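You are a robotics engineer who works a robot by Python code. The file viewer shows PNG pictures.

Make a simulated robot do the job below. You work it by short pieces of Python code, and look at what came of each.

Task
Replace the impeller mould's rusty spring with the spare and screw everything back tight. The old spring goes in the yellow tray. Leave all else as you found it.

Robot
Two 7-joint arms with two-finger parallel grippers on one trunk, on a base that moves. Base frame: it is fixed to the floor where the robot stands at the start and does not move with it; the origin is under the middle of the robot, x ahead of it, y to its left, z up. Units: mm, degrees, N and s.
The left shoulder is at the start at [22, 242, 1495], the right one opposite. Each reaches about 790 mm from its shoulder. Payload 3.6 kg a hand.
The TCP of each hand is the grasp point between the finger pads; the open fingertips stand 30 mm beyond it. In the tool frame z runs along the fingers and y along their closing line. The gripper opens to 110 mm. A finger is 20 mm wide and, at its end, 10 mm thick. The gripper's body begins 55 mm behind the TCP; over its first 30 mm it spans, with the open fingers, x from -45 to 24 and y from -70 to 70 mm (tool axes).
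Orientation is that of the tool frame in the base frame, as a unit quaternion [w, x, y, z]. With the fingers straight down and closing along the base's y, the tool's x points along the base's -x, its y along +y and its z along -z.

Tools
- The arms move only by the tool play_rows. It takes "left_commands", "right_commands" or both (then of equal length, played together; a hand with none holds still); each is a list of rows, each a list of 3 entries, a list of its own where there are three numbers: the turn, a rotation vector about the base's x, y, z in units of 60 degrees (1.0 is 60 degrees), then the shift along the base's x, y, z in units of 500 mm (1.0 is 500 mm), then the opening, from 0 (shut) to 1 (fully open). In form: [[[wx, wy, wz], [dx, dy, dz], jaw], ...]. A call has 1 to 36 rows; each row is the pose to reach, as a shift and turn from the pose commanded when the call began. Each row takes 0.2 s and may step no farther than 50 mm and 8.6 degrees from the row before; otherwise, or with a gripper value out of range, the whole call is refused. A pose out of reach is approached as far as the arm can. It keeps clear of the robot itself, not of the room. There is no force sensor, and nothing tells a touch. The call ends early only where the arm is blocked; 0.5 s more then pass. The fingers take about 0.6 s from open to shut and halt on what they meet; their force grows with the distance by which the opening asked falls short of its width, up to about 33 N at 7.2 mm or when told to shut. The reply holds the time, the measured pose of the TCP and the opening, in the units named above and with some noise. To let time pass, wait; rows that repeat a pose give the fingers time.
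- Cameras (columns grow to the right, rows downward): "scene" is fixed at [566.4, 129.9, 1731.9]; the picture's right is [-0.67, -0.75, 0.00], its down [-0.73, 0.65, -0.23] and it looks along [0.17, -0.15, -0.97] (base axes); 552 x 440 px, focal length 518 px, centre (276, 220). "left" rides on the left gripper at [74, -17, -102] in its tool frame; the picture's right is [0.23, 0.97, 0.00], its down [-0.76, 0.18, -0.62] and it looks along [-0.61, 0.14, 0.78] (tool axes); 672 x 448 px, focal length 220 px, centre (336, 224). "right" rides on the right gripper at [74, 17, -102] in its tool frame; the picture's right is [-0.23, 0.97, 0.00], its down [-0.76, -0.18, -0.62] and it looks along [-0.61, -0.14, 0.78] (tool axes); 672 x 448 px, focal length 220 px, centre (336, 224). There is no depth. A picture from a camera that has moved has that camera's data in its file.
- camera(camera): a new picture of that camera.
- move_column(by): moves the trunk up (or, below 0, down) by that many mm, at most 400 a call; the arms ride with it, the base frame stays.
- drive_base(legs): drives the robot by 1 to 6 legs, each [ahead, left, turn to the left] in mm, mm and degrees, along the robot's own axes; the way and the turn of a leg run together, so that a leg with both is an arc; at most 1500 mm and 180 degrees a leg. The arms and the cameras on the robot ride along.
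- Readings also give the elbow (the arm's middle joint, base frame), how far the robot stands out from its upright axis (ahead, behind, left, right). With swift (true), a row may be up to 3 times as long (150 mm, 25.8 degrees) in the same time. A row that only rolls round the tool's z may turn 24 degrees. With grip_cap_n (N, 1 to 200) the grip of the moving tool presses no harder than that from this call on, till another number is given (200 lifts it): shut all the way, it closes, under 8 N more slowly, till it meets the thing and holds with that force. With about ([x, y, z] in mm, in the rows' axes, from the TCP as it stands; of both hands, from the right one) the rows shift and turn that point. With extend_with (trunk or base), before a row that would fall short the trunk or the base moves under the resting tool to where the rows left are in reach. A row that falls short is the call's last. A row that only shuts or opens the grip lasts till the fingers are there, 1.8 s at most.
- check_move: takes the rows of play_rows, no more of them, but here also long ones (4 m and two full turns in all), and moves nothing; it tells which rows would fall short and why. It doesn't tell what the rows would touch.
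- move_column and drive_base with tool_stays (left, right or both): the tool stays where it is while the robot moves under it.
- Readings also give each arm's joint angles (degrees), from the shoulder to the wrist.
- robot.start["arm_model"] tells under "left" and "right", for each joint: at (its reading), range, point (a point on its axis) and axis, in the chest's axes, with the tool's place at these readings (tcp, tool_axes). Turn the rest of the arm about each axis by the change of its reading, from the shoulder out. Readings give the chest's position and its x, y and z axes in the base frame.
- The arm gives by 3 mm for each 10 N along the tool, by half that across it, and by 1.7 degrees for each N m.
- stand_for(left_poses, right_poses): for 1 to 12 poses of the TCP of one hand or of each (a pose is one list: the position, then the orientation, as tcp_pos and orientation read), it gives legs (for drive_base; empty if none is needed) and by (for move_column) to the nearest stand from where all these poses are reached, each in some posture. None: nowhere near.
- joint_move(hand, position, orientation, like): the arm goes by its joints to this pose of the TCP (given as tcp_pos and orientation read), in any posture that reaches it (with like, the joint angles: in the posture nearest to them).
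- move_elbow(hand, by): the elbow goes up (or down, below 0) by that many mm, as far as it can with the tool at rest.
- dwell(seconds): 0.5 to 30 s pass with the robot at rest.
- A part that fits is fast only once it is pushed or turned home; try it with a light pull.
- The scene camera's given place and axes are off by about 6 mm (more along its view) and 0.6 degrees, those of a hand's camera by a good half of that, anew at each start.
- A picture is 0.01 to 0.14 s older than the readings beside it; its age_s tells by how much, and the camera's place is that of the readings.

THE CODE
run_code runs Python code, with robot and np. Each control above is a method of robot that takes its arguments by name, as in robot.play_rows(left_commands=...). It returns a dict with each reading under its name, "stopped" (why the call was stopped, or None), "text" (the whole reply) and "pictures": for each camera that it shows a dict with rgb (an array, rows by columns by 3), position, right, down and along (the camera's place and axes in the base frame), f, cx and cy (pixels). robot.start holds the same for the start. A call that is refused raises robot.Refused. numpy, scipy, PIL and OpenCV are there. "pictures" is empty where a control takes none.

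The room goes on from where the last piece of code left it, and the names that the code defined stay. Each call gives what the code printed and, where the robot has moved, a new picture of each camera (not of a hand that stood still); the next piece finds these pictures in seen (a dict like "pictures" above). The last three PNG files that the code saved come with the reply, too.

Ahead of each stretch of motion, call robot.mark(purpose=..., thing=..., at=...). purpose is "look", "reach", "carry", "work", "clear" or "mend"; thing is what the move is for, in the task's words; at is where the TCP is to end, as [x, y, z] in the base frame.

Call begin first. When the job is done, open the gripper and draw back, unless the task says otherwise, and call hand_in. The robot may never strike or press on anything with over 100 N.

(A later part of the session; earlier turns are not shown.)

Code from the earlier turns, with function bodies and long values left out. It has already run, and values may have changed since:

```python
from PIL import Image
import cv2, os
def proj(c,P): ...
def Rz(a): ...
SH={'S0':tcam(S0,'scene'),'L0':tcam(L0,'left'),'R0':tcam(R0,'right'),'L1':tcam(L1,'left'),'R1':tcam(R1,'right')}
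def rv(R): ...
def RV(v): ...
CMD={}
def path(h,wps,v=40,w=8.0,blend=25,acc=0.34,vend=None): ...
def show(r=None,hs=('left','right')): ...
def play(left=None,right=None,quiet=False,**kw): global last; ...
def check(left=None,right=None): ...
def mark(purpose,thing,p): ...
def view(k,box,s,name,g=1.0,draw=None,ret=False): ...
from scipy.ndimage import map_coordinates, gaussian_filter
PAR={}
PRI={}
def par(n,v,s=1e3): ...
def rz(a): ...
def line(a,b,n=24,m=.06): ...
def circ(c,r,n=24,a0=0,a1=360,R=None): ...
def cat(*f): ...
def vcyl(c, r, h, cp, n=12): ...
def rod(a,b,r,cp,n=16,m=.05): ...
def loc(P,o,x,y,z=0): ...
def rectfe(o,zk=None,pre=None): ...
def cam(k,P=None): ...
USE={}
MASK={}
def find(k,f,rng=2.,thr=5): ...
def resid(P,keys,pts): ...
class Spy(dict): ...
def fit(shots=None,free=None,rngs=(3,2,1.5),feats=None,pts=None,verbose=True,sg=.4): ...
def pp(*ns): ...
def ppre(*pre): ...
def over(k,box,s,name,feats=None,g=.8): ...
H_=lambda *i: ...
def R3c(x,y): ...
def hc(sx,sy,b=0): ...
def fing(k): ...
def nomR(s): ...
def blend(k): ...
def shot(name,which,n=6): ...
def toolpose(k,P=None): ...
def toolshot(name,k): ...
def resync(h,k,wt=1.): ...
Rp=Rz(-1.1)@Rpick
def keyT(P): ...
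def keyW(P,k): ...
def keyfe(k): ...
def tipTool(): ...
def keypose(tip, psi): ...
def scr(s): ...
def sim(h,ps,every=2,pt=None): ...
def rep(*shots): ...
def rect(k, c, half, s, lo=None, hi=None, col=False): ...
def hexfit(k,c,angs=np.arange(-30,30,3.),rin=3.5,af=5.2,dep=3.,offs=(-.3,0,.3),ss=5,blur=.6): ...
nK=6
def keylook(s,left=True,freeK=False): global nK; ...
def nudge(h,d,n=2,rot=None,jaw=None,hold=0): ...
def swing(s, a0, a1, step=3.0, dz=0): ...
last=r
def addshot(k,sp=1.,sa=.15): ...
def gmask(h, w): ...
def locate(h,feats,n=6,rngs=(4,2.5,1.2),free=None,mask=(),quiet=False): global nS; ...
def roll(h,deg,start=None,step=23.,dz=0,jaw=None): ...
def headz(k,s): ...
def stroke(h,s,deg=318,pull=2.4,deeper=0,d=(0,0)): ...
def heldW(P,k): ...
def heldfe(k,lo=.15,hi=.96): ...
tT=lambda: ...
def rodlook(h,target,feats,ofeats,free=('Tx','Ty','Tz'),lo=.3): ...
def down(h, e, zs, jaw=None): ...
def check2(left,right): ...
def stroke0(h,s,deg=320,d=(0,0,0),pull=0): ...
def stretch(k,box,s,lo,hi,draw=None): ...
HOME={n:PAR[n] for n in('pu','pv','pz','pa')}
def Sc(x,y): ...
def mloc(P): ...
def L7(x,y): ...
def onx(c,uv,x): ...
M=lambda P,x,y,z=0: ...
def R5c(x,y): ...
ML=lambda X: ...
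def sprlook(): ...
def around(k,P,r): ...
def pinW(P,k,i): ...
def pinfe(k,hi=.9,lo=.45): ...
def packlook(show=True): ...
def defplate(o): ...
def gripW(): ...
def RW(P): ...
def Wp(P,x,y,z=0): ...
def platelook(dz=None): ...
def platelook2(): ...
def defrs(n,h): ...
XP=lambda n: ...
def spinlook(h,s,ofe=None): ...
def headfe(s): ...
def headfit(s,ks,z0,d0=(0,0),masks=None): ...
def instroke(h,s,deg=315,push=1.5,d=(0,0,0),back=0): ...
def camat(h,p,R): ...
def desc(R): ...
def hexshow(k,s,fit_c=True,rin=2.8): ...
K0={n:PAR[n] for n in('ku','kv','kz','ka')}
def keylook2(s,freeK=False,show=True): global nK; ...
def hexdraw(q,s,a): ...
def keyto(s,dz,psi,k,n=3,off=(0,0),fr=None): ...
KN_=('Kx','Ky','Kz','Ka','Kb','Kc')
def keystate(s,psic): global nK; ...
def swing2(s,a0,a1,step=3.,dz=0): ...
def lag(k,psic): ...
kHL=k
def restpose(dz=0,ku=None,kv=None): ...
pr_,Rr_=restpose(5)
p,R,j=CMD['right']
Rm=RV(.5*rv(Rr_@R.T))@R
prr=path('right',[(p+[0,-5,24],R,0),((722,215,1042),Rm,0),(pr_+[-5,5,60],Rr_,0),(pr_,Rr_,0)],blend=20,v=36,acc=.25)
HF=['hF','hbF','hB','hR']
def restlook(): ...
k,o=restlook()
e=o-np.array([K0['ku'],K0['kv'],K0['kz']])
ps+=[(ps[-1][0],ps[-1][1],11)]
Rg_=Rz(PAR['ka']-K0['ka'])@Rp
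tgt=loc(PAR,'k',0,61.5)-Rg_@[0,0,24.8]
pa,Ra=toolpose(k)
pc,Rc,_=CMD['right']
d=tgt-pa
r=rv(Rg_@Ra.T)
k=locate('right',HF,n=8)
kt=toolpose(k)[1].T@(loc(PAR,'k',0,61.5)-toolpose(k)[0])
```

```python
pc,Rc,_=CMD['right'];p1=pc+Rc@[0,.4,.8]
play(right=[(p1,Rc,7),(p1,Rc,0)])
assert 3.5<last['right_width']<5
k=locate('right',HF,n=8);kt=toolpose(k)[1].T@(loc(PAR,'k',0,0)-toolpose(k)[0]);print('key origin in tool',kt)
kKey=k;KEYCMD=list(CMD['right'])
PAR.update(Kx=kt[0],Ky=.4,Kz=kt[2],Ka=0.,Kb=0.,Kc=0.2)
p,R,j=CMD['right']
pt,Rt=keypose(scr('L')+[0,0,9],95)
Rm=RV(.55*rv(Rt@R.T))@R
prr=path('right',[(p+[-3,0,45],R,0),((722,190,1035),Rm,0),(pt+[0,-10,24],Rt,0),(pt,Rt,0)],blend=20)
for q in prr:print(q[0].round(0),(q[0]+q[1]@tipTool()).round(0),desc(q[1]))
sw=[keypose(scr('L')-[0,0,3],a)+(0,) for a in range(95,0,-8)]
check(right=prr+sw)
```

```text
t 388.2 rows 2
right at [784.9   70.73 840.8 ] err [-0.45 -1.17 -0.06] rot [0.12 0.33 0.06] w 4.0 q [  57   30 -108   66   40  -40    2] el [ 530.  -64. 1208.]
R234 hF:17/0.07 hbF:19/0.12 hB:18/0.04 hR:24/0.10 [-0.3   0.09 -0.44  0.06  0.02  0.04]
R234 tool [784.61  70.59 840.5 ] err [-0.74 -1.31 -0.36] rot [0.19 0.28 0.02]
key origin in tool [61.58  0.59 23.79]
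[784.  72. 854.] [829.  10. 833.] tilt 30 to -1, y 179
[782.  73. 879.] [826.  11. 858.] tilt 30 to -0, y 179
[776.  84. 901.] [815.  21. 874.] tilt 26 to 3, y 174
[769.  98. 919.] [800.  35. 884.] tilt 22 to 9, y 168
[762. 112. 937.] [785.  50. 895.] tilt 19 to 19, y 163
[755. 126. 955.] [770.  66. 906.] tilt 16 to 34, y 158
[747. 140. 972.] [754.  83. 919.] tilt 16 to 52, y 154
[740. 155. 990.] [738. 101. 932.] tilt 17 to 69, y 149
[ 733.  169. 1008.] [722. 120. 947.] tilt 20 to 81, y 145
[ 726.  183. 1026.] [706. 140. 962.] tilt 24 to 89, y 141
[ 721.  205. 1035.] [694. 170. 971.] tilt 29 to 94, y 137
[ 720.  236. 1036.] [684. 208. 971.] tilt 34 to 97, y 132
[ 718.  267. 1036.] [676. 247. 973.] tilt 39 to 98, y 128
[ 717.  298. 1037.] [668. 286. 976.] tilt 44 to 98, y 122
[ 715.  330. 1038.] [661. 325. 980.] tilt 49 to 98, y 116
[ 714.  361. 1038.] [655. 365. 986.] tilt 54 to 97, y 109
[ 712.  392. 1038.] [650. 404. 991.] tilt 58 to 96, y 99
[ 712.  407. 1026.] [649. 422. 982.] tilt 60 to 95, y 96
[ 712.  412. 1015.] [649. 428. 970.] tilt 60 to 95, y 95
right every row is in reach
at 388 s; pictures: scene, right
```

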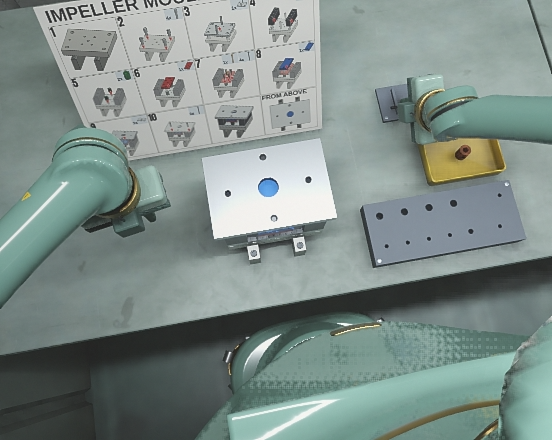

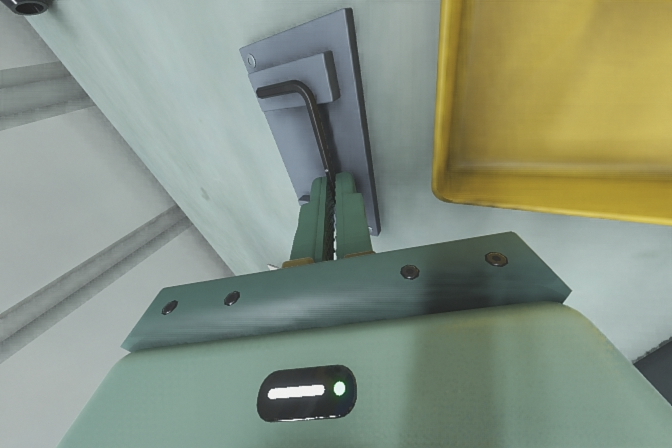

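```python
mark('carry','hex key',pt)
pmid=np.array([716.,296.,1032.]);Rq=prr[13][1]
pa_=path('right',[(p+[-3,0,45],R,0),((722,190,1032),Rm,0),(pmid,Rq,0)],blend=20)
play(right=pa_)
k=locate('right',['pR','pB','pF','pPB','pPF','pC','sR','sL'],n=14,mask=[[(250,70),(330,70),(345,200),(300,200),(290,110),(250,110)]])
kHR2=k
for rin in(2.8,3.2):
    o=hexfit(k,scr('R'),rin=rin);print(rin,' '.join('%d:%.2f'%(a,b) for a,b in o[:,:2]),'best',o[o[:,1].argmin()])
Image.fromarray(np.hstack([hexdraw(k,'R',-2),cv2.resize(view(k,around(k,scr('R'),20),12,None,.5),(480,480))])).save('b.png')
pb_=path('right',[(pt+[0,-10,22],Rt,0),(pt,Rt,0)],blend=14)
play(right=pb_)
for n in KN_:PRI[n]=(PAR[n],.8 if n[1] in 'xyz' else 1.5)
k,e,psi=keylook2('L',True)
for q in(k,kHL):
  for rin in(2.8,3.2):
    o=hexfit(q,scr('L'),rin=rin);print(q,rin,' '.join('%d:%.2f'%(a,b) for a,b in o[:,:2]),'best',o[o[:,1].argmin()])
Image.fromarray(np.hstack([hexdraw(k,'L',4),hexdraw(kHL,'L',4)])).save('c.png')
```

```text
t 391.7 rows 15
right at [ 714.39  293.75 1030.9 ] err [-1.61 -2.25 -1.1 ] rot [0.34 0.43 0.02] w 4.0 q [ 67  28 -90  82 123 -54  26] el [ 565.  -56. 1253.]
R235 pR:15/0.19 pB:17/0.28 pF:2/0.54 pPB:7/0.12 pPF:0/0.00 pC:40/0.15 sR:24/0.07 sL:24/0.25 [ 1.5  -0.47 -1.39  0.06 -0.17 -0.1 ]
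R235 tool [ 715.61  292.78 1029.97] err [-0.39 -3.22 -2.03] rot [ 0.34  0.27 -0.11]
2.8 -30:4.30 -27:4.42 -24:4.42 -21:4.20 -18:4.07 -15:3.86 -12:3.59 -9:3.45 -6:3.31 -3:3.25 0:3.24 3:3.21 6:3.28 9:3.39 12:3.36 15:3.53 18:3.69 21:3.84 24:4.03 27:4.19 best [3.   3.21 0.   0.  ]
3.2 -30:4.82 -27:4.96 -24:5.00 -21:4.91 -18:4.78 -15:4.55 -12:4.34 -9:4.17 -6:4.04 -3:3.95 0:3.89 3:3.85 6:3.89 9:3.99 12:4.05 15:4.17 18:4.31 21:4.41 24:4.57 27:4.70 best [3.   3.85 0.   0.  ]
t 393.3 rows 6
right at [ 712.49  411.87 1013.6 ] err [ 0.74 -0.53 -1.3 ] rot [ 0.25  0.29 -0.01] w 4.0 q [ 56  12 -84  66 130 -44  26] el [ 558.   28. 1196.]
Rk37 KlRk37:31/0.06 KsRk37:24/0.09 KtRk37:6/0.12 sL:24/0.16 pR:0/0.00 pB:22/0.09 pF:0/0.00 pPB:24/0.23 pL:14/0.14 pC:40/0.41 pPF:0/0.00 sR:0/0.00 [ 0.92  0.11 -1.42 -0.02 -0.06 -0.07]
Lk37 KsRk37:24/0.31 pF:24/0.08 pL:24/0.13 pB:9/0.42 pC:30/0.18 pPF:24/0.27 pPB:8/0.29 sL:24/0.16 sR:24/0.19 [ 0.26 -0.03 -0.67 -0.02  0.02 -0.13]
Rk37 tip-screw [ 1.32 -1.17  7.15] axis [ -0.27  -1.85 -57.27] psi 95.6 pose err [ 1.47 -0.37 -1.93] [ 0.24  0.23 -0.01] w 4.0
Kx=61.51(0.11) Ky=0.28(0.13) Kz=24.09(0.45) Ka=2.08(0.42) Kb=0.61(0.54) Kc=0.12(0.22)
Rk37 2.8 -30:1.41 -27:1.40 -24:1.48 -21:1.47 -18:1.44 -15:1.43 -12:1.41 -9:1.33 -6:1.33 -3:1.28 0:1.26 3:1.21 6:1.20 9:1.21 12:1.17 15:1.16 18:1.16 21:1.19 24:1.20 27:1.29 best [18.    1.16  0.    0.  ]
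Rk37 3.2 -30:1.98 -27:1.95 -24:1.97 -21:1.92 -18:1.89 -15:1.89 -12:1.88 -9:1.85 -6:1.87 -3:1.86 0:1.87 3:1.87 6:1.90 9:1.90 12:1.89 15:1.92 18:1.93 21:1.95 24:1.95 27:1.97 best [-9.    1.85 -0.3   0.  ]
Rk36 2.8 -30:1.72 -27:1.73 -24:1.74 -21:1.69 -18:1.68 -15:1.67 -12:1.60 -9:1.56 -6:1.54 -3:1.50 0:1.46 3:1.44 6:1.45 9:1.46 12:1.49 15:1.55 18:1.60 21:1.63 24:1.67 27:1.70 best [ 3.    1.44 -0.3  -0.3 ]
Rk36 3.2 -30:2.18 -27:2.20 -24:2.18 -21:2.12 -18:2.12 -15:2.13 -12:2.07 -9:2.08 -6:2.07 -3:2.06 0:2.05 3:2.06 6:2.06 9:2.09 12:2.08 15:2.11 18:2.13 21:2.15 24:2.18 27:2.19 best [ 0.    2.05 -0.3  -0.3 ]
at 393 s; pictures: scene, right, b.png, a.png, c.png
```

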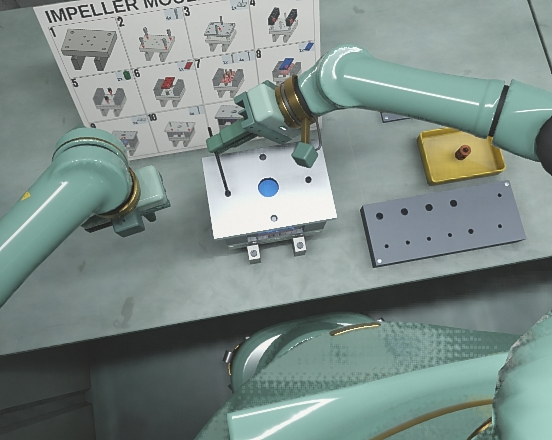

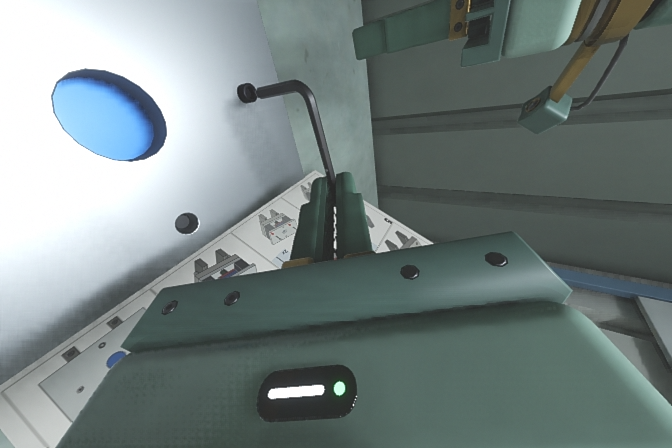

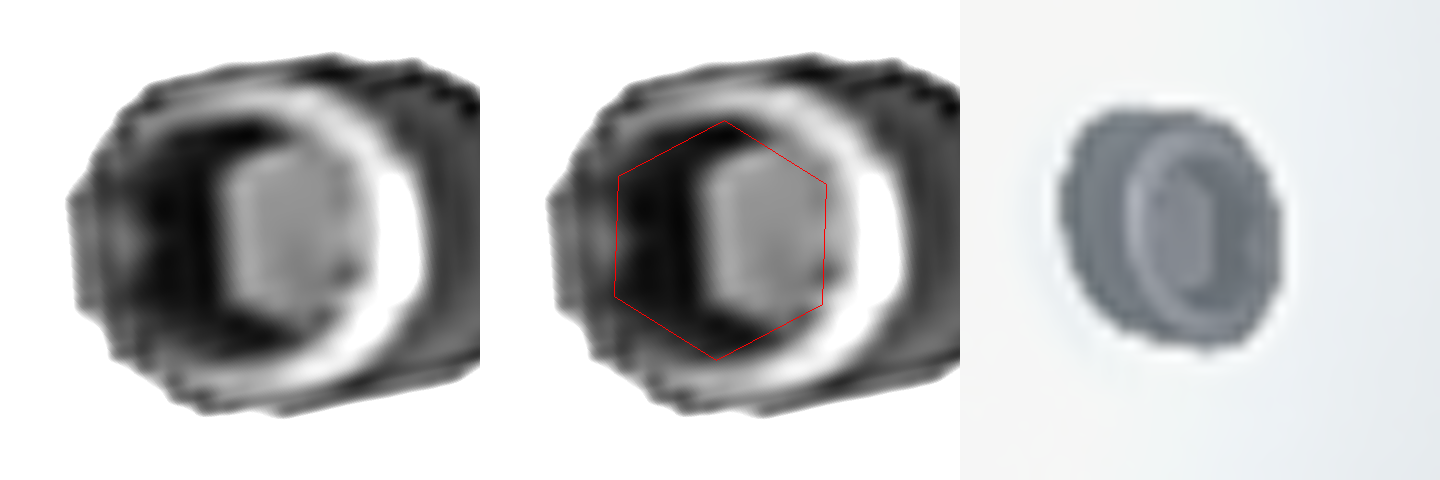

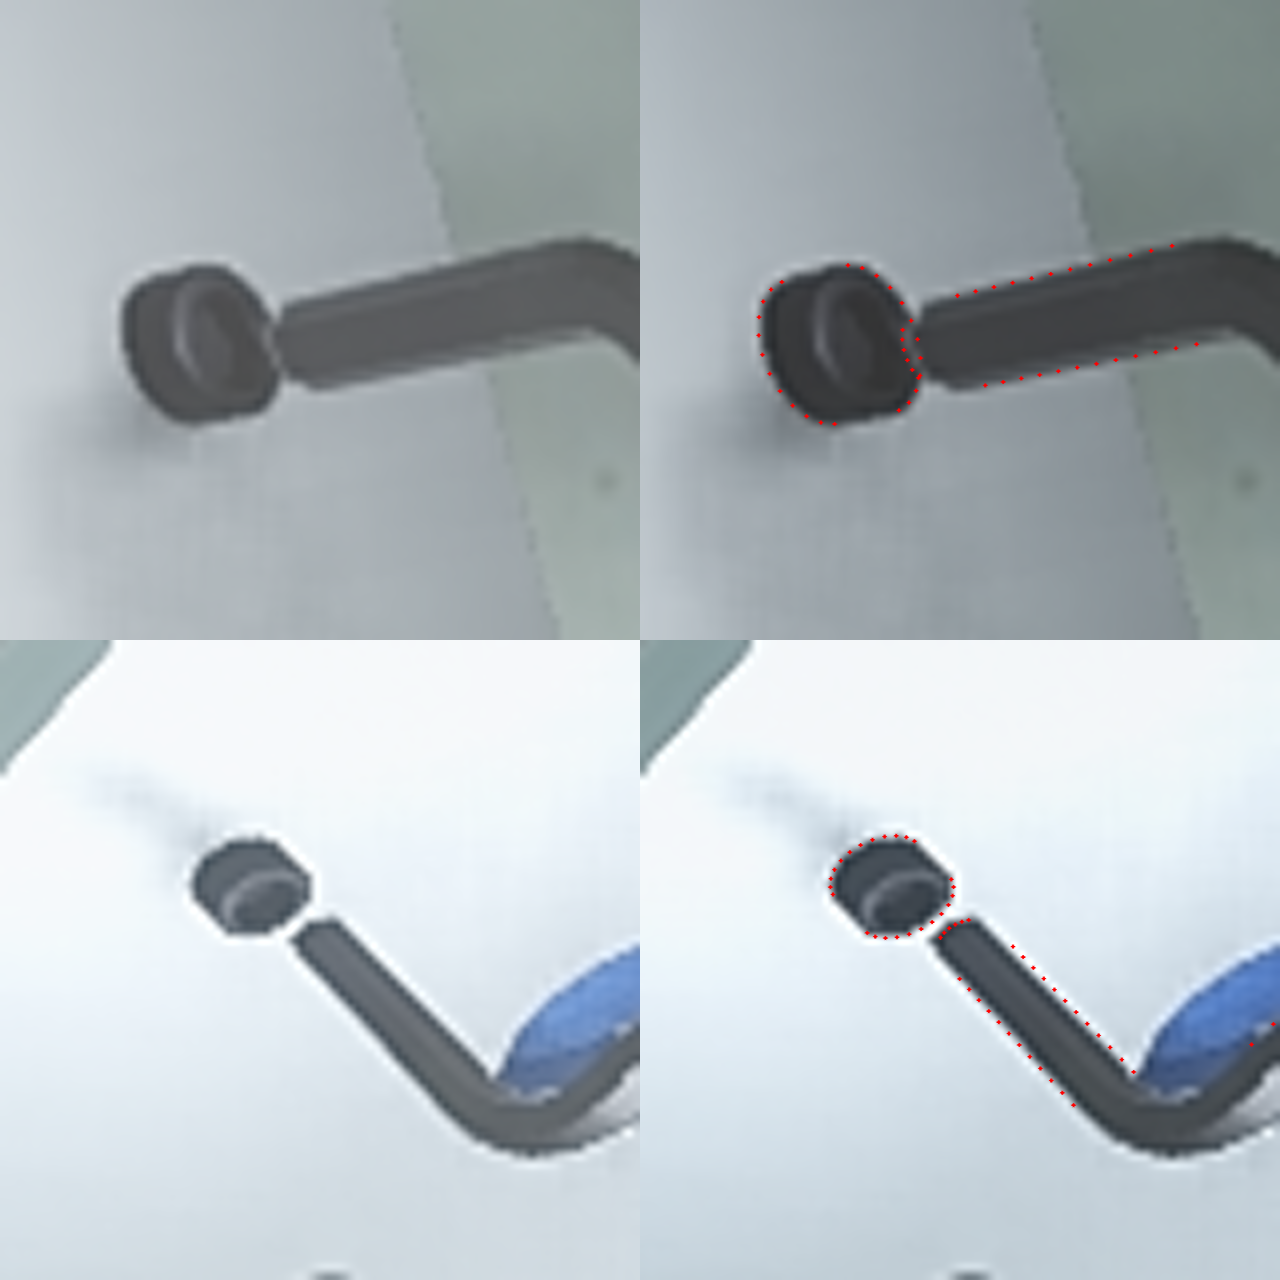

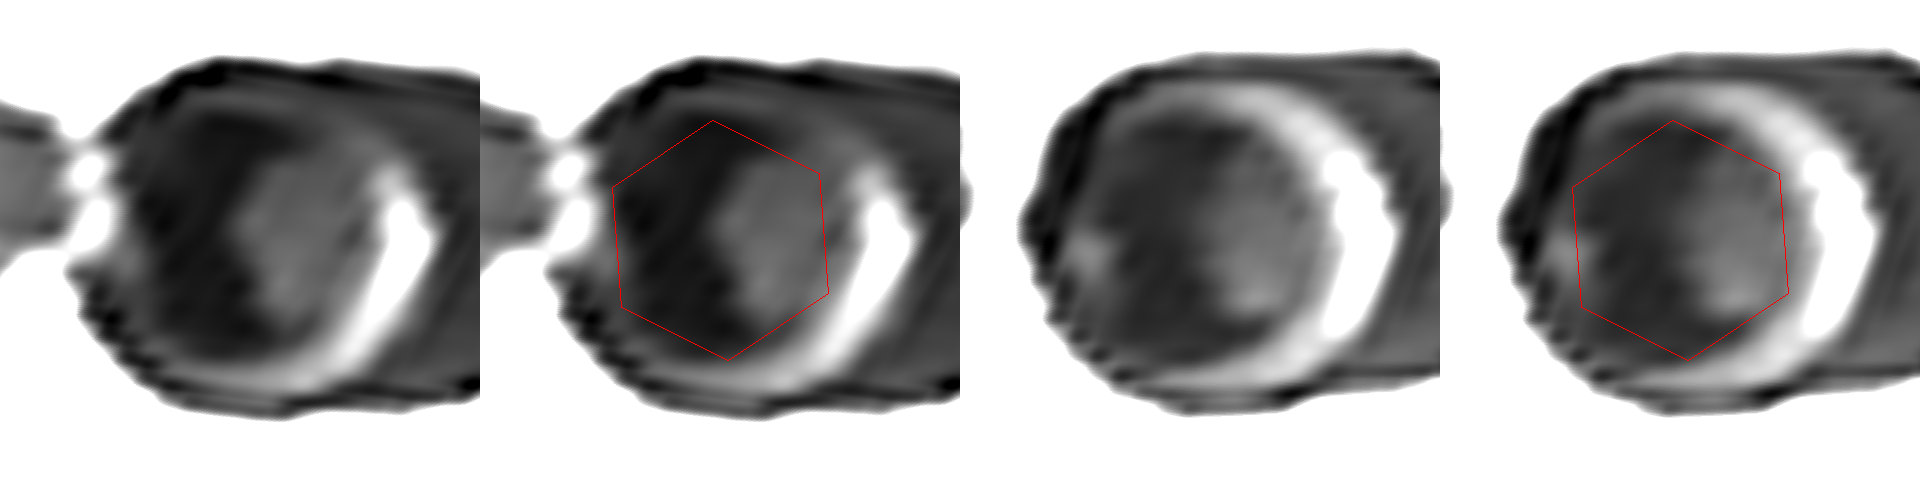

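```python
def floorfit(k,c,angs=np.arange(-30,30,3.),rin=2.35,ss=5,blur=.6):
    cc=cam(k);u,v=proj(cc,c);r=10;x0,y0=int(u)-r,int(v)-r
    g=(np.arange(2*r*ss)+.5)/ss;X,Y=np.meshgrid(x0+g,y0+g)
    d=cc['along']+cc['right']*((X-cc['cx'])/cc['f'])[...,None]+cc['down']*((Y-cc['cy'])/cc['f'])[...,None]
    T=cc['position']+d*((c[2]-cc['position'][2])/d[...,2])[...,None];s=d[...,:2]/-d[...,2:]
    img=SH[k]['img'][y0:y0+2*r,x0:x0+2*r].mean(2)
    dn=lambda m:gaussian_filter(m.astype(float).reshape(2*r,ss,2*r,ss).mean((1,3)),blur)
    T0=(T-c)[...,:2];m=np.hypot(*np.moveaxis(T0.reshape(2*r,ss,2*r,ss,2).mean((1,3)),-1,0))<rin
    out=[]
    for a in angs:
        n=np.stack([np.cos(np.radians(a+30+60*np.arange(6))),np.sin(np.radians(a+30+60*np.arange(6)))],1);best=(1e9,)
        for dep in np.arange(2.6,4.01,.2):
          for ou in(-.2,0,.2):
           for ov in(-.2,0,.2):
            fl=(((T0+s*dep-[ou,ov])@n.T)<2.6).all(-1)
            Bm=np.stack([dn(fl)[m],np.ones(m.sum())],1);y=img[m]
            co=np.linalg.lstsq(Bm,y,rcond=None)[0];e=np.sqrt(((Bm@co-y)**2).mean())
            if e<best[0]:best=(e,dep,ou,ov)
        out.append((a,)+best)
    o=np.array(out);print(k,' '.join('%d:%.2f'%(a,b) for a,b in o[:,:2]),'best',o[o[:,1].argmin()]);return o
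floorfit('Rk20',scr('R'));floorfit(kHR2,scr('R'))
floorfit(k,scr('L'));floorfit(kHL,scr('L'));floorfit('Lk%d'%nK,scr('L'));floorfit(kHR2,scr('L'))
Image.fromarray(np.hstack([hexdraw(k,'L',24),hexdraw('Lk%d'%nK,'L',24)])).save('c.png')
```

```text
Rk20 -30:1.83 -27:1.87 -24:1.92 -21:1.95 -18:2.01 -15:2.02 -12:2.07 -9:2.07 -6:2.04 -3:1.99 0:1.94 3:1.91 6:1.89 9:1.83 12:1.79 15:1.76 18:1.75 21:1.76 24:1.77 27:1.80 best [18.    1.75  3.4   0.    0.2 ]
R235 -30:4.07 -27:4.12 -24:4.18 -21:4.09 -18:3.95 -15:3.88 -12:3.74 -9:3.60 -6:3.42 -3:3.28 0:3.13 3:3.03 6:3.01 9:3.10 12:3.24 15:3.33 18:3.56 21:3.76 24:3.89 27:4.01 best [6.   3.01 3.2  0.2  0.  ]
Rk37 -30:1.03 -27:1.07 -24:1.15 -21:1.17 -18:1.22 -15:1.22 -12:1.26 -9:1.26 -6:1.25 -3:1.21 0:1.16 3:1.11 6:1.06 9:1.03 12:1.00 15:0.98 18:0.95 21:0.93 24:0.95 27:0.99 best [21.    0.93  3.4   0.    0.2 ]
Rk36 -30:1.25 -27:1.27 -24:1.30 -21:1.29 -18:1.29 -15:1.28 -12:1.29 -9:1.28 -6:1.27 -3:1.22 0:1.20 3:1.17 6:1.16 9:1.15 12:1.15 15:1.16 18:1.18 21:1.18 24:1.21 27:1.22 best [ 9.    1.15  3.2  -0.2  -0.2 ]
Lk37 -30:2.06 -27:2.04 -24:1.99 -21:1.94 -18:1.92 -15:1.88 -12:1.88 -9:1.89 -6:1.88 -3:1.90 0:1.94 3:1.97 6:1.98 9:2.03 12:2.06 15:2.05 18:2.06 21:2.10 24:2.09 27:2.10 best [-12.     1.88   3.4    0.2    0.  ]
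R235 -30:6.20 -27:6.20 -24:6.20 -21:6.20 -18:6.20 -15:6.20 -12:6.20 -9:6.20 -6:6.20 -3:6.20 0:6.20 3:6.21 6:6.21 9:6.21 12:6.22 15:6.22 18:6.22 21:6.21 24:6.21 27:6.20 best [-21.    6.2   4.   -0.2  -0.2]
at 393 s; pictures: c.png
```

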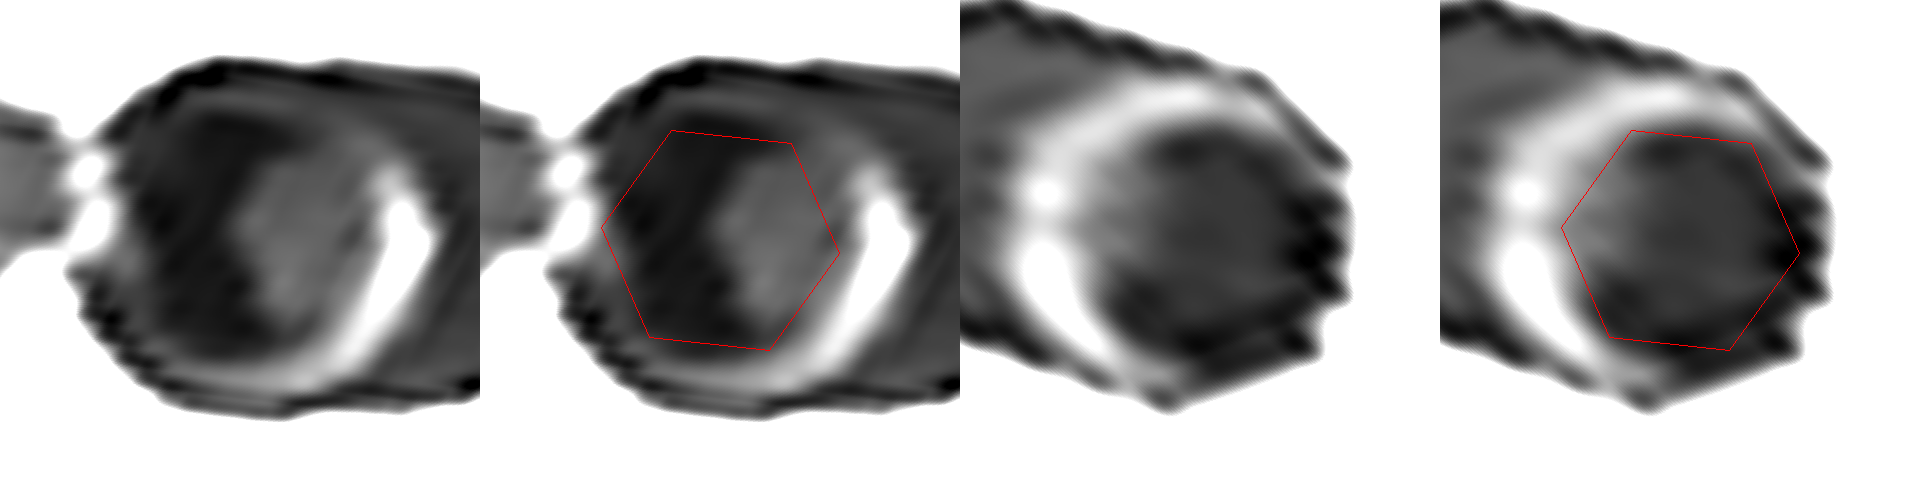

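```python
kf=keyfe(k);l='Lk%d'%nK
USE[k]=[f for f in USE[k] if f!=kf[2]];USE[l]=['pF','pL','pC','pPF','sL','sR']+kf[1:]
PAR.update(Kx=61.55,Ky=.4,Kz=23.9,Ka=0.,Kb=0.,Kc=.2)
for n in KN_:PRI[n]=(PAR[n],.4 if n[1] in 'xyz' else .8)
fit(shots=[k,l],free=lambda n:n in KN_ or n.startswith((k+'.',l+'.')),rngs=(3,2,1.2),sg=.25);pp(*KN_)
o,Rk_=keyW(PAR,k);print(o+PAR['kS']*Rk_[:,0]-scr('L'),Rk_[:,0]*57.3)
for a0 in(115,112):
    ps=[keypose(scr('L')+[0,0,z],a)+(0,) for z,a in((8,100),(6,106),(3,a0),(-3.5,a0))]+[keypose(scr('L')-[0,0,3],a)+(0,) for a in range(a0-8,14,-8)]
    print(a0,end=' ');check(right=ps)
for q in('R6','R7','R13','R14','R19'):
    svp={n:PAR[n] for n in('pu','pv','pz','pa','sLu','sLv','sRu','sRv')}
    PAR.update(HOME);PAR.update(sLu=648.12,sLv=428.04,sRu=645.81,sRv=302.07)
    floorfit(q,scr('R' if q in('R6','R7','R13') else 'L'));PAR.update(svp)
Image.fromarray(np.hstack([over(q,around(q,scr('L')+[0,0,10],40),8,None,kf+['sL']) for q in(k,l)])).save('a.png')
```

```text
Rk37 KlRk37:31/0.09 KsRk37:24/0.11 sL:24/0.16 pR:0/0.00 pB:22/0.09 pF:0/0.00 pPB:24/0.24 pL:14/0.15 pC:39/0.37 pPF:0/0.00 sR:0/0.00 [ 1.01  0.09 -1.4  -0.02 -0.03 -0.07]
Lk37 pF:24/0.10 pL:24/0.07 pC:29/0.18 pPF:24/0.26 sL:24/0.15 sR:24/0.20 KsRk37:24/0.36 KtRk37:6/0.03 [ 0.26  0.15 -0.11  0.03 -0.06 -0.15]
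Kx=61.52(0.10) Ky=0.35(0.11) Kz=23.81(0.24) Ka=0.26(0.61) Kb=0.17(0.49) Kc=0.14(0.20)
[ 1.36 -0.33  7.36] [ -0.28  -0.02 -57.3 ]
115 right every row is in reach
112 right every row is in reach
R6 -30:1.50 -27:1.48 -24:1.47 -21:1.44 -18:1.38 -15:1.29 -12:1.23 -9:1.11 -6:1.03 -3:1.01 0:1.04 3:1.08 6:1.14 9:1.22 12:1.27 15:1.33 18:1.40 21:1.44 24:1.47 27:1.50 best [-3.    1.01  2.8  -0.2  -0.2 ]
R7 -30:8.41 -27:8.41 -24:8.42 -21:8.42 -18:8.43 -15:8.42 -12:8.40 -9:8.39 -6:8.39 -3:8.38 0:8.39 3:8.40 6:8.39 9:8.41 12:8.41 15:8.41 18:8.42 21:8.41 24:8.42 27:8.41 best [-3.    8.38  4.   -0.2   0.  ]
R13 -30:2.53 -27:2.59 -24:2.74 -21:2.73 -18:2.77 -15:2.65 -12:2.71 -9:2.64 -6:2.52 -3:2.41 0:2.27 3:2.18 6:2.02 9:1.93 12:1.81 15:1.84 18:1.93 21:2.03 24:2.19 27:2.32 best [12.    1.81  2.8   0.2  -0.2 ]
R14 -30:1.17 -27:1.18 -24:1.18 -21:1.17 -18:1.17 -15:1.15 -12:1.14 -9:1.13 -6:1.11 -3:1.10 0:1.09 3:1.09 6:1.10 9:1.10 12:1.11 15:1.13 18:1.14 21:1.15 24:1.16 27:1.17 best [ 3.    1.09  3.2  -0.2   0.  ]
R19 -30:1.36 -27:1.37 -24:1.36 -21:1.27 -18:1.25 -15:1.16 -12:1.10 -9:1.03 -6:0.99 -3:0.92 0:0.91 3:0.90 6:0.96 9:1.01 12:1.10 15:1.16 18:1.22 21:1.27 24:1.29 27:1.33 best [3.  0.9 3.  0.  0. ]
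at 393 s; pictures: scene, a.png
```

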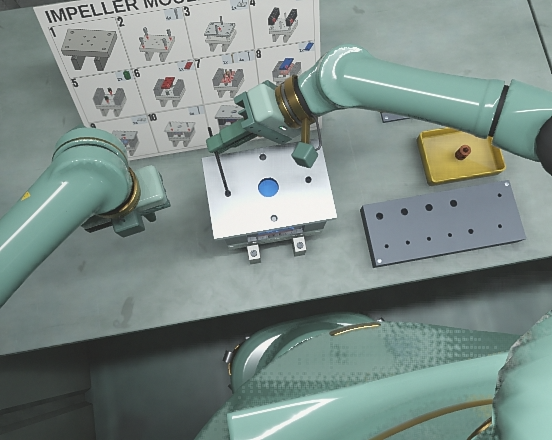

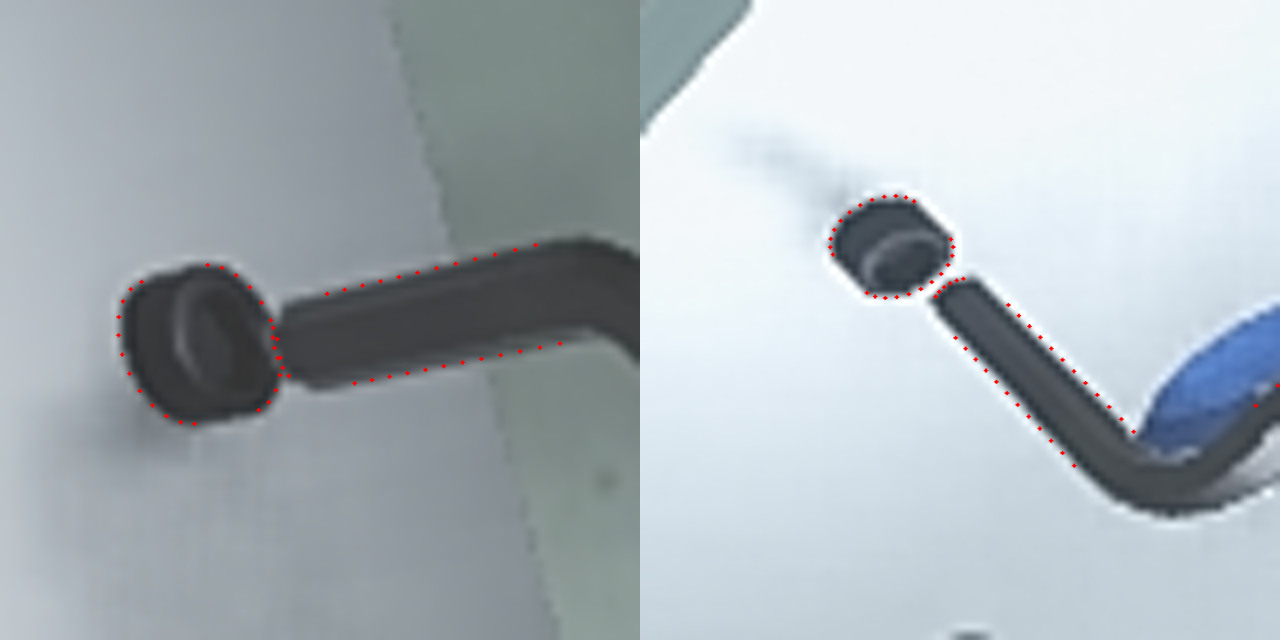

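```python
def rayk(k,u,v):
    c=cam(k);d=c['along']+c['right']*(u-c['cx'])/c['f']+c['down']*(v-c['cy'])/c['f'];return c['position'],d/np.linalg.norm(d)
def trik(obs):
    A=np.zeros((3,3));b=np.zeros(3)
    for k_,u,v in obs:
        p_,d=rayk(k_,u,v);Pm=np.eye(3)-np.outer(d,d);A+=Pm;b+=Pm@p_
    return np.linalg.solve(A,b)
def onzk(k_,u,v,z):
    p_,d=rayk(k_,u,v);return p_+d*(z-p_[2])/d[2]
bl=onzk('S10',102,165,801);br=onzk('S10',323,129,801);print(bl,br)
# poster plane: left edge from the scene picture, seen again from the right hand
p_,d1=rayk('S10',102,165);_,d2=rayk('S10',36,8);n1=np.cross(d1,d2)
p2,d3=rayk('Rk29',495,51);t=((p_-p2)@n1)/(d3@n1);tl=p2+t*d3;print('top left',tl,'lean',np.degrees(np.arctan2(tl[0]-bl[0],tl[2]-bl[2])))
pt,Rt=keypose(scr('L')-[0,0,3],112)
for x,y,z in((-45,-70,-55),(-45,-70,-85),(-45,70,-85),(-50,-75,-130),(-50,-50,-250)):
    q=pt+Rt@[x,y,z];print(q.round(0),'poster at',round(bl[0]+(tl[0]-bl[0])*(q[2]-bl[2])/(tl[2]-bl[2])))
```

```text
[797.21 654.88 801.  ] [787.68 232.65 801.  ]
top left [ 940.16  646.51 1063.37] lean 28.581901002730444
[786. 372. 970.] poster at 889
[796. 347. 984.] poster at 897
[ 769.  412. 1106.] poster at 963
[ 816.  311. 1002.] poster at 907
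[ 850.  225. 1084.] poster at 951
at 393 s; pictures: none, as the robot has not moved
```

```python
mark('work','left screw',keypose(scr('L')-[0,0,3],111)[0])
pa,Ra=toolpose(k);pc,Rc,_=CMD['right'];KOFF=(pa-pc)*[.5,1,1]
ps=[]
for z,a in((7,99),(5.5,104),(3.5,109),(2,111.5)):
    pd,Rd=keypose(scr('L')+[0,0,z],a);ps.append((pd-KOFF,Rc@Ra.T@Rd,0))
play(right=ps)
k,e,psi=keylook2('L')
```

```text
t 394.5 rows 4
right at [ 713.62  428.98 1008.8 ] err [ 0.92 -2.11 -1.04] rot [0.26 0.56 0.14] w 4.0 q [ 58  -2 -78  40 143 -73  15] el [ 565.  106. 1203.]
Rk38 KlRk38:30/0.08 KsRk38:24/0.13 sL:21/0.20 pR:0/0.00 pB:18/0.13 pF:0/0.00 pPB:24/0.25 pL:15/0.36 pC:30/0.28 pPF:0/0.00 sR:0/0.00 [ 0.54 -0.17 -0.68 -0.04 -0.04 -0.05]
Lk38 KsRk38:24/0.27 pF:24/0.08 pL:24/0.08 pB:5/0.29 pC:34/0.29 pPF:24/0.23 pPB:7/0.16 sL:22/0.14 sR:24/0.23 [ 0.4   0.2   0.15  0.07 -0.03 -0.14]
Rk38 tip-screw [ 0.14 -1.87  2.53] axis [ -0.11  -0.16 -57.3 ] psi 111.6 pose err [ 0.97 -1.97 -1.54] [0.08 0.37 0.13] w 4.0
at 395 s; pictures: scene, right, a.png
```

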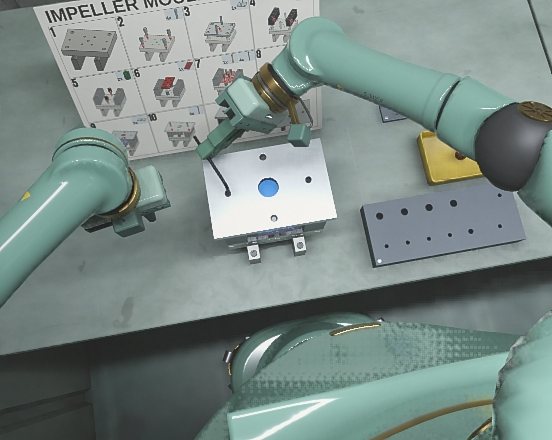

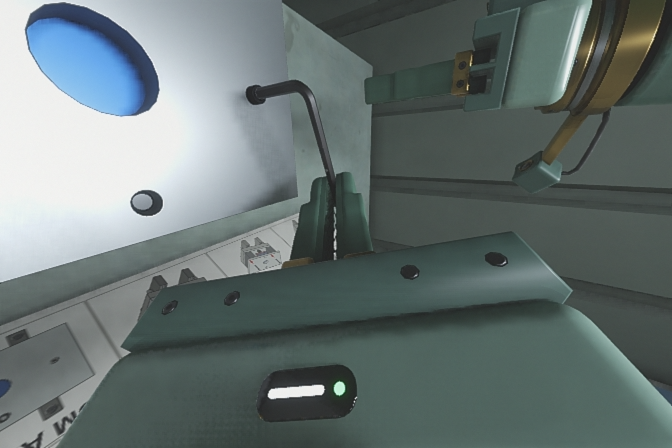

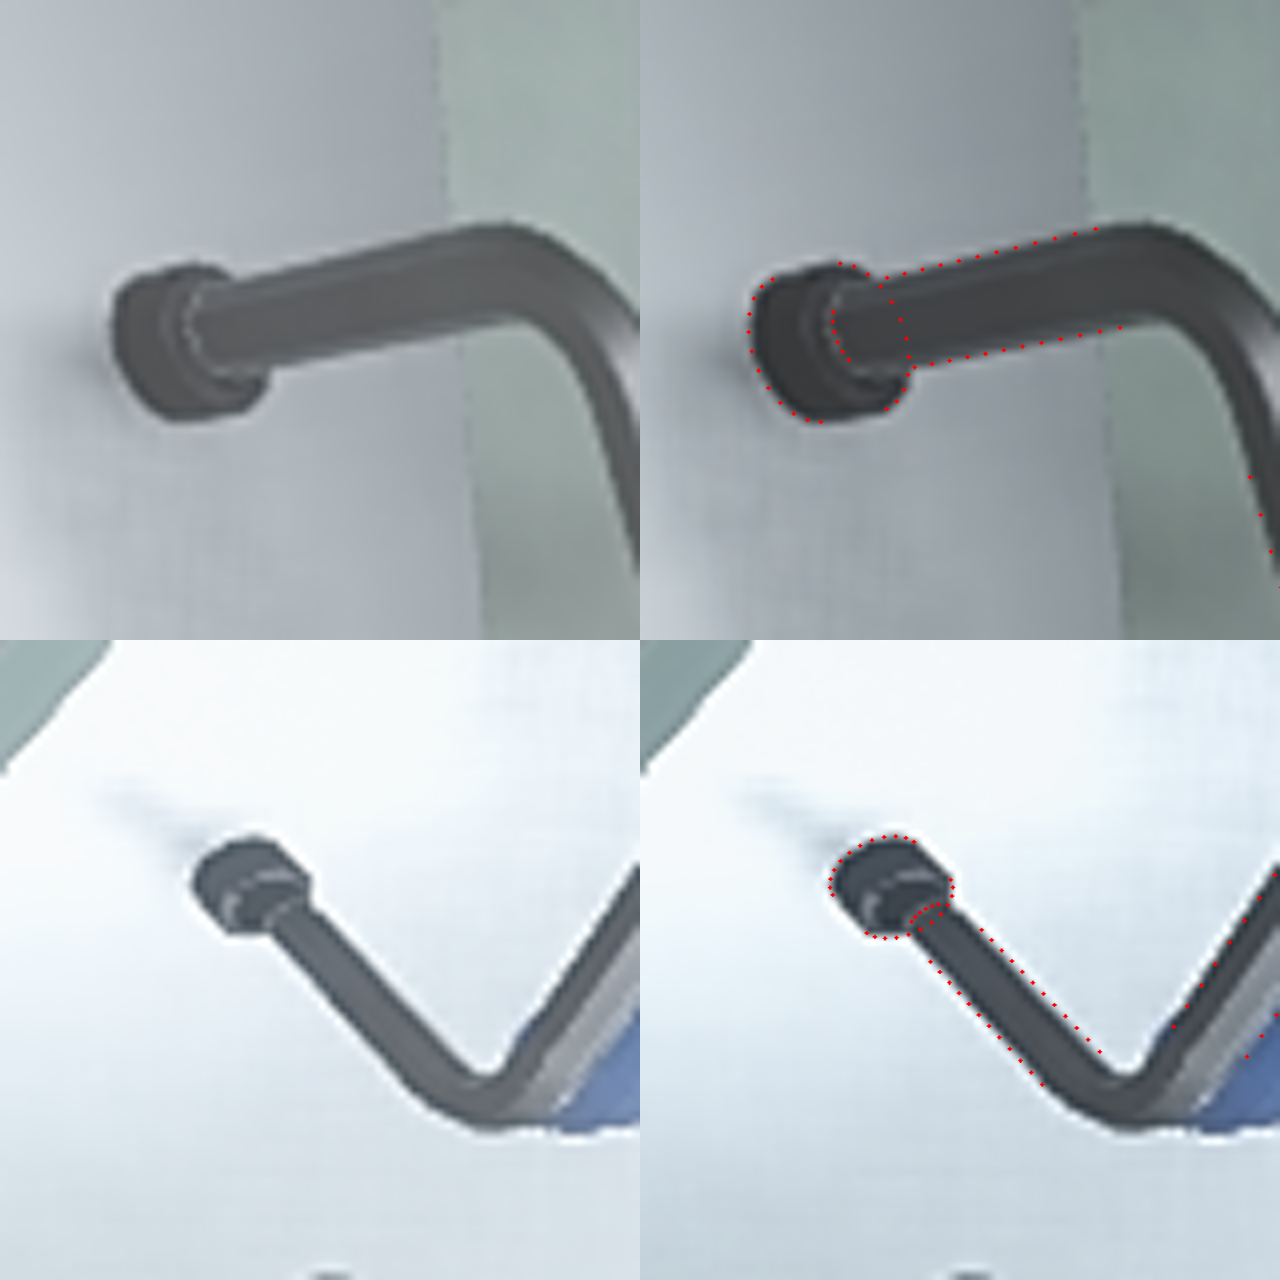

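```python
play(right=down('right',[.1,-1.7,e[2]],(1.7,.9)))
k,e,psi=keylook2('L',show=False)
if np.hypot(e[0],e[1])<.9:
    play(right=down('right',[e[0]*.6,e[1]*.6,e[2]],(0,-1.3,-2.6,-3.3)))
    KG={n:PAR[n] for n in KN_}
    k,e,psi=keystate('L',111.5)
```

```text
t 395.1 rows 2
right at [ 713.08  431.58 1006.8 ] err [ 0.48 -1.21 -1.41] rot [0.19 0.35 0.18] w 4.0 q [ 58  -3 -78  39 143 -73  15] el [ 563.  106. 1205.]
Rk39 KlRk39:30/0.10 KsRk39:24/0.12 sL:21/0.17 pR:0/0.00 pB:17/0.20 pF:0/0.00 pPB:24/0.32 pL:17/0.25 pC:24/0.32 pPF:0/0.00 sR:0/0.00 [ 0.85  0.07 -0.65 -0.12 -0.09 -0.04]
Lk39 KsRk39:24/0.26 pF:24/0.08 pL:24/0.08 pB:4/0.25 pC:38/0.22 pPF:24/0.26 pPB:8/0.20 sL:21/0.15 sR:24/0.21 [ 0.47  0.17 -0.03  0.04  0.01 -0.13]
Rk39 tip-screw [-0.46  0.28  1.01] axis [ -0.01  -0.18 -57.3 ] psi 111.7 pose err [ 0.4  -1.49 -1.32] [0.06 0.27 0.14] w 4.0
t 396.2 rows 4
right at [ 713.37  431.29 1002.8 ] err [ 0.51 -1.33 -1.1 ] rot [0.15 0.44 0.24] w 4.0 q [ 58  -4 -78  37 144 -74  14] el [ 560.  113. 1204.]
Rk40 sL:20/0.10 pR:0/0.00 pB:17/0.19 pF:0/0.00 pPB:24/0.27 pC:19/0.37 pPF:0/0.00 pL:15/0.26 KlRk40:31/0.07 KsRk40:21/0.18 [ 0.68  0.05 -0.42 -0.07 -0.05 -0.06]
Lk40 pF:24/0.09 pL:24/0.08 pB:5/0.33 pC:40/0.25 pPF:24/0.19 pPB:13/0.21 sL:22/0.14 sR:24/0.22 KlRk40:32/0.07 KsRk40:21/0.29 [ 0.24  0.2   0.12  0.06 -0.04 -0.11]
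Rk40 tip [-0.1   0.19 -3.22] axis [ -0.19  -0.64 -57.3 ] psi key 111.6 cmd 111.5 | hand err tangential -1.65 [ 0.7  -1.5  -1.31] rot [0.07 0.37 0.17] w 4.0
  slip in grip [-0.05  0.16  0.35  0.41  0.08  0.24]
at 396 s; pictures: scene, right, a.png
```

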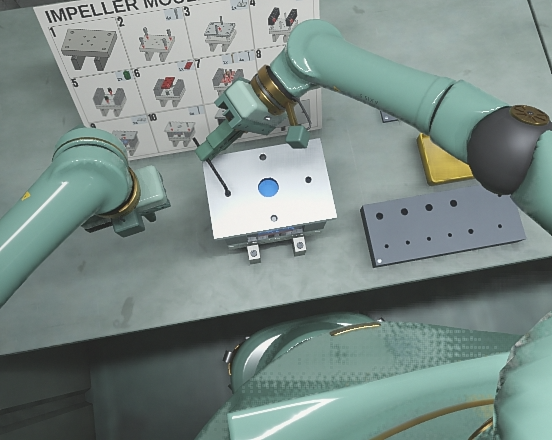

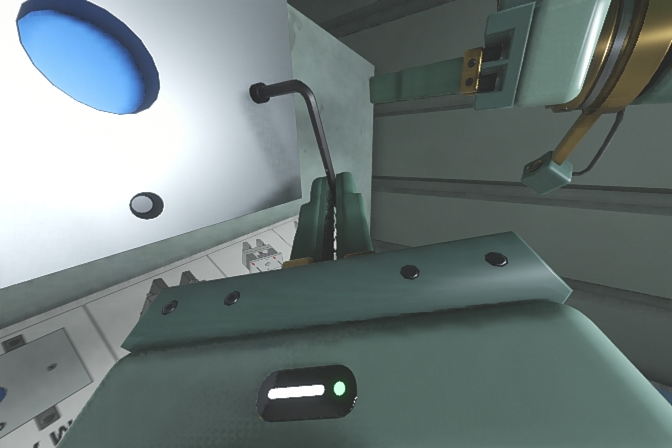

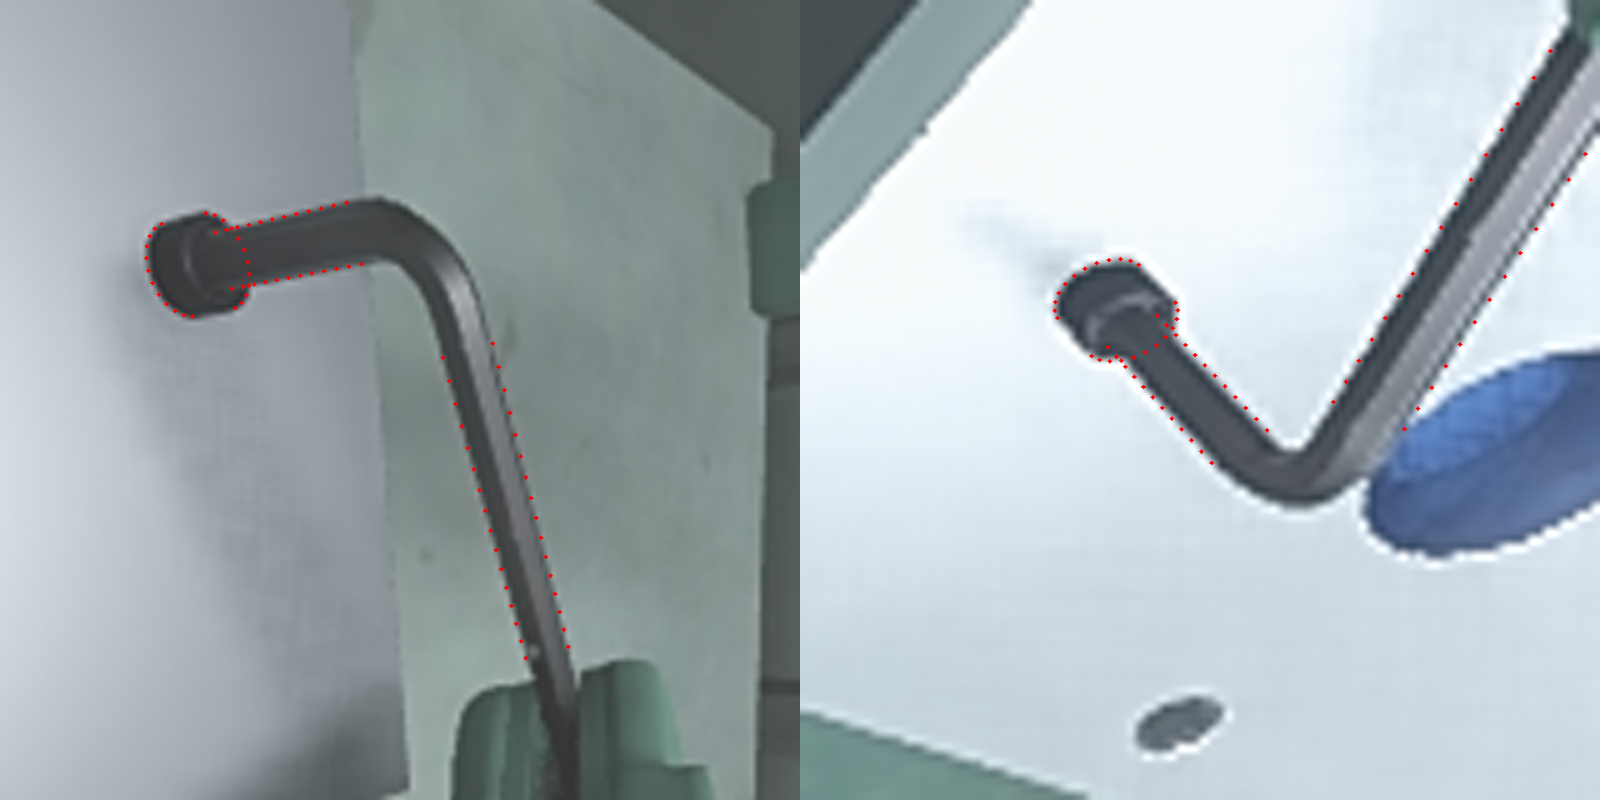

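```python
def nominal(s,psi,dz=-3.25):
    sv={n:PAR[n] for n in KN_};PAR.update(KG);r=keypose(scr(s)+[0,0,dz],psi);PAR.update(sv);return r
LEAD=dict(psi=111.5,lead=-1.65,ez=-1.2)
def pull(s,psi1,lead1,step=3.,dz=-3.3):
    a0,l0=LEAD['psi'],LEAD['lead'];n=max(1,int(np.ceil(abs(psi1-a0)/step)));ps=[]
    p0,R0=nominal(s,a0,dz);res0=CMD['right'][0]-(p0-l0*(Rz(a0)@[1,0,0])-[0,0,LEAD['ez']]);rr=rv(CMD['right'][1]@R0.T)
    for i in range(1,n+1):
        f=i/n;a=a0+(psi1-a0)*f;ld=l0+(lead1-l0)*f;p,R=nominal(s,a,dz)
        ps.append((p-ld*(Rz(a)@[1,0,0])-[0,0,LEAD['ez']]+res0*(1-f),RV(rr*(1-f))@R,0))
    play(right=ps,quiet=True);LEAD.update(psi=psi1,lead=lead1)
    print('t',last['time'],'q',np.round(last['right_joint angles']));return keystate(s,psi1)
k,e,psi=pull('L',92,1.0)
if e[2]<-2.5:k,e,psi=pull('L',68,lag(k,92)+1.4)
```

```text
t 398.2 q [ 54.  13. -83.  68. 126. -40.  27.]
Rk41 sL:20/0.15 pR:0/0.00 pB:17/0.09 pF:0/0.00 pPB:24/0.19 pC:40/0.40 pPF:0/0.00 pL:15/0.15 KlRk41:31/0.10 KsRk41:22/0.13 [ 0.14  0.01 -1.42 -0.02 -0.13 -0.11]
Lk41 pF:24/0.05 pL:24/0.08 pB:9/0.37 pC:37/0.22 pPF:24/0.32 pPB:16/0.15 sL:21/0.14 sR:24/0.23 KlRk41:32/0.11 KsRk41:21/0.38 [ 0.4   0.05 -0.72 -0.04  0.04 -0.07]
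Rk41 tip [ 0.04  0.25 -3.41] axis [ -0.55   0.08 -57.3 ] psi key 93.9 cmd 92.0 | hand err tangential 2.48 [ 0.15  2.48 -1.64] rot [ 0.54 -0.22 -0.06] w 4.0
  slip in grip [-0.07 -0.38 -1.46  0.42  2.12 -0.3 ]
t 400.1 q [ 44.  22. -79.  90.  52. -25.  96.]
Rk42 sL:20/0.21 pR:1/0.28 pB:11/0.09 pF:0/0.00 pPB:24/0.12 pC:27/0.43 pPF:15/0.56 pL:11/0.47 KlRk42:31/0.16 KsRk42:24/0.25 [ 0.45 -0.61 -0.34 -0.15 -0.13 -0.28]
Lk42 pF:24/0.08 pL:24/0.07 pB:12/0.37 pC:35/0.24 pPF:24/0.39 pPB:10/0.40 sL:22/0.12 sR:24/0.10 KlRk42:32/0.19 KsRk42:20/0.07 [ 0.01 -0.71 -0.85 -0.05  0.02 -0.15]
Rk42 tip [ 0.29  0.99 -3.47] axis [  0.54   0.87 -57.29] psi key 68.6 cmd 68.0 | hand err tangential 3.64 [ 1.07  3.49 -0.46] rot [ 0.3  -0.62 -0.04] w 4.0
  slip in grip [ 0.   -0.28  0.77 -0.5   0.71 -0.08]
at 400 s; pictures: scene, right, a.png
```

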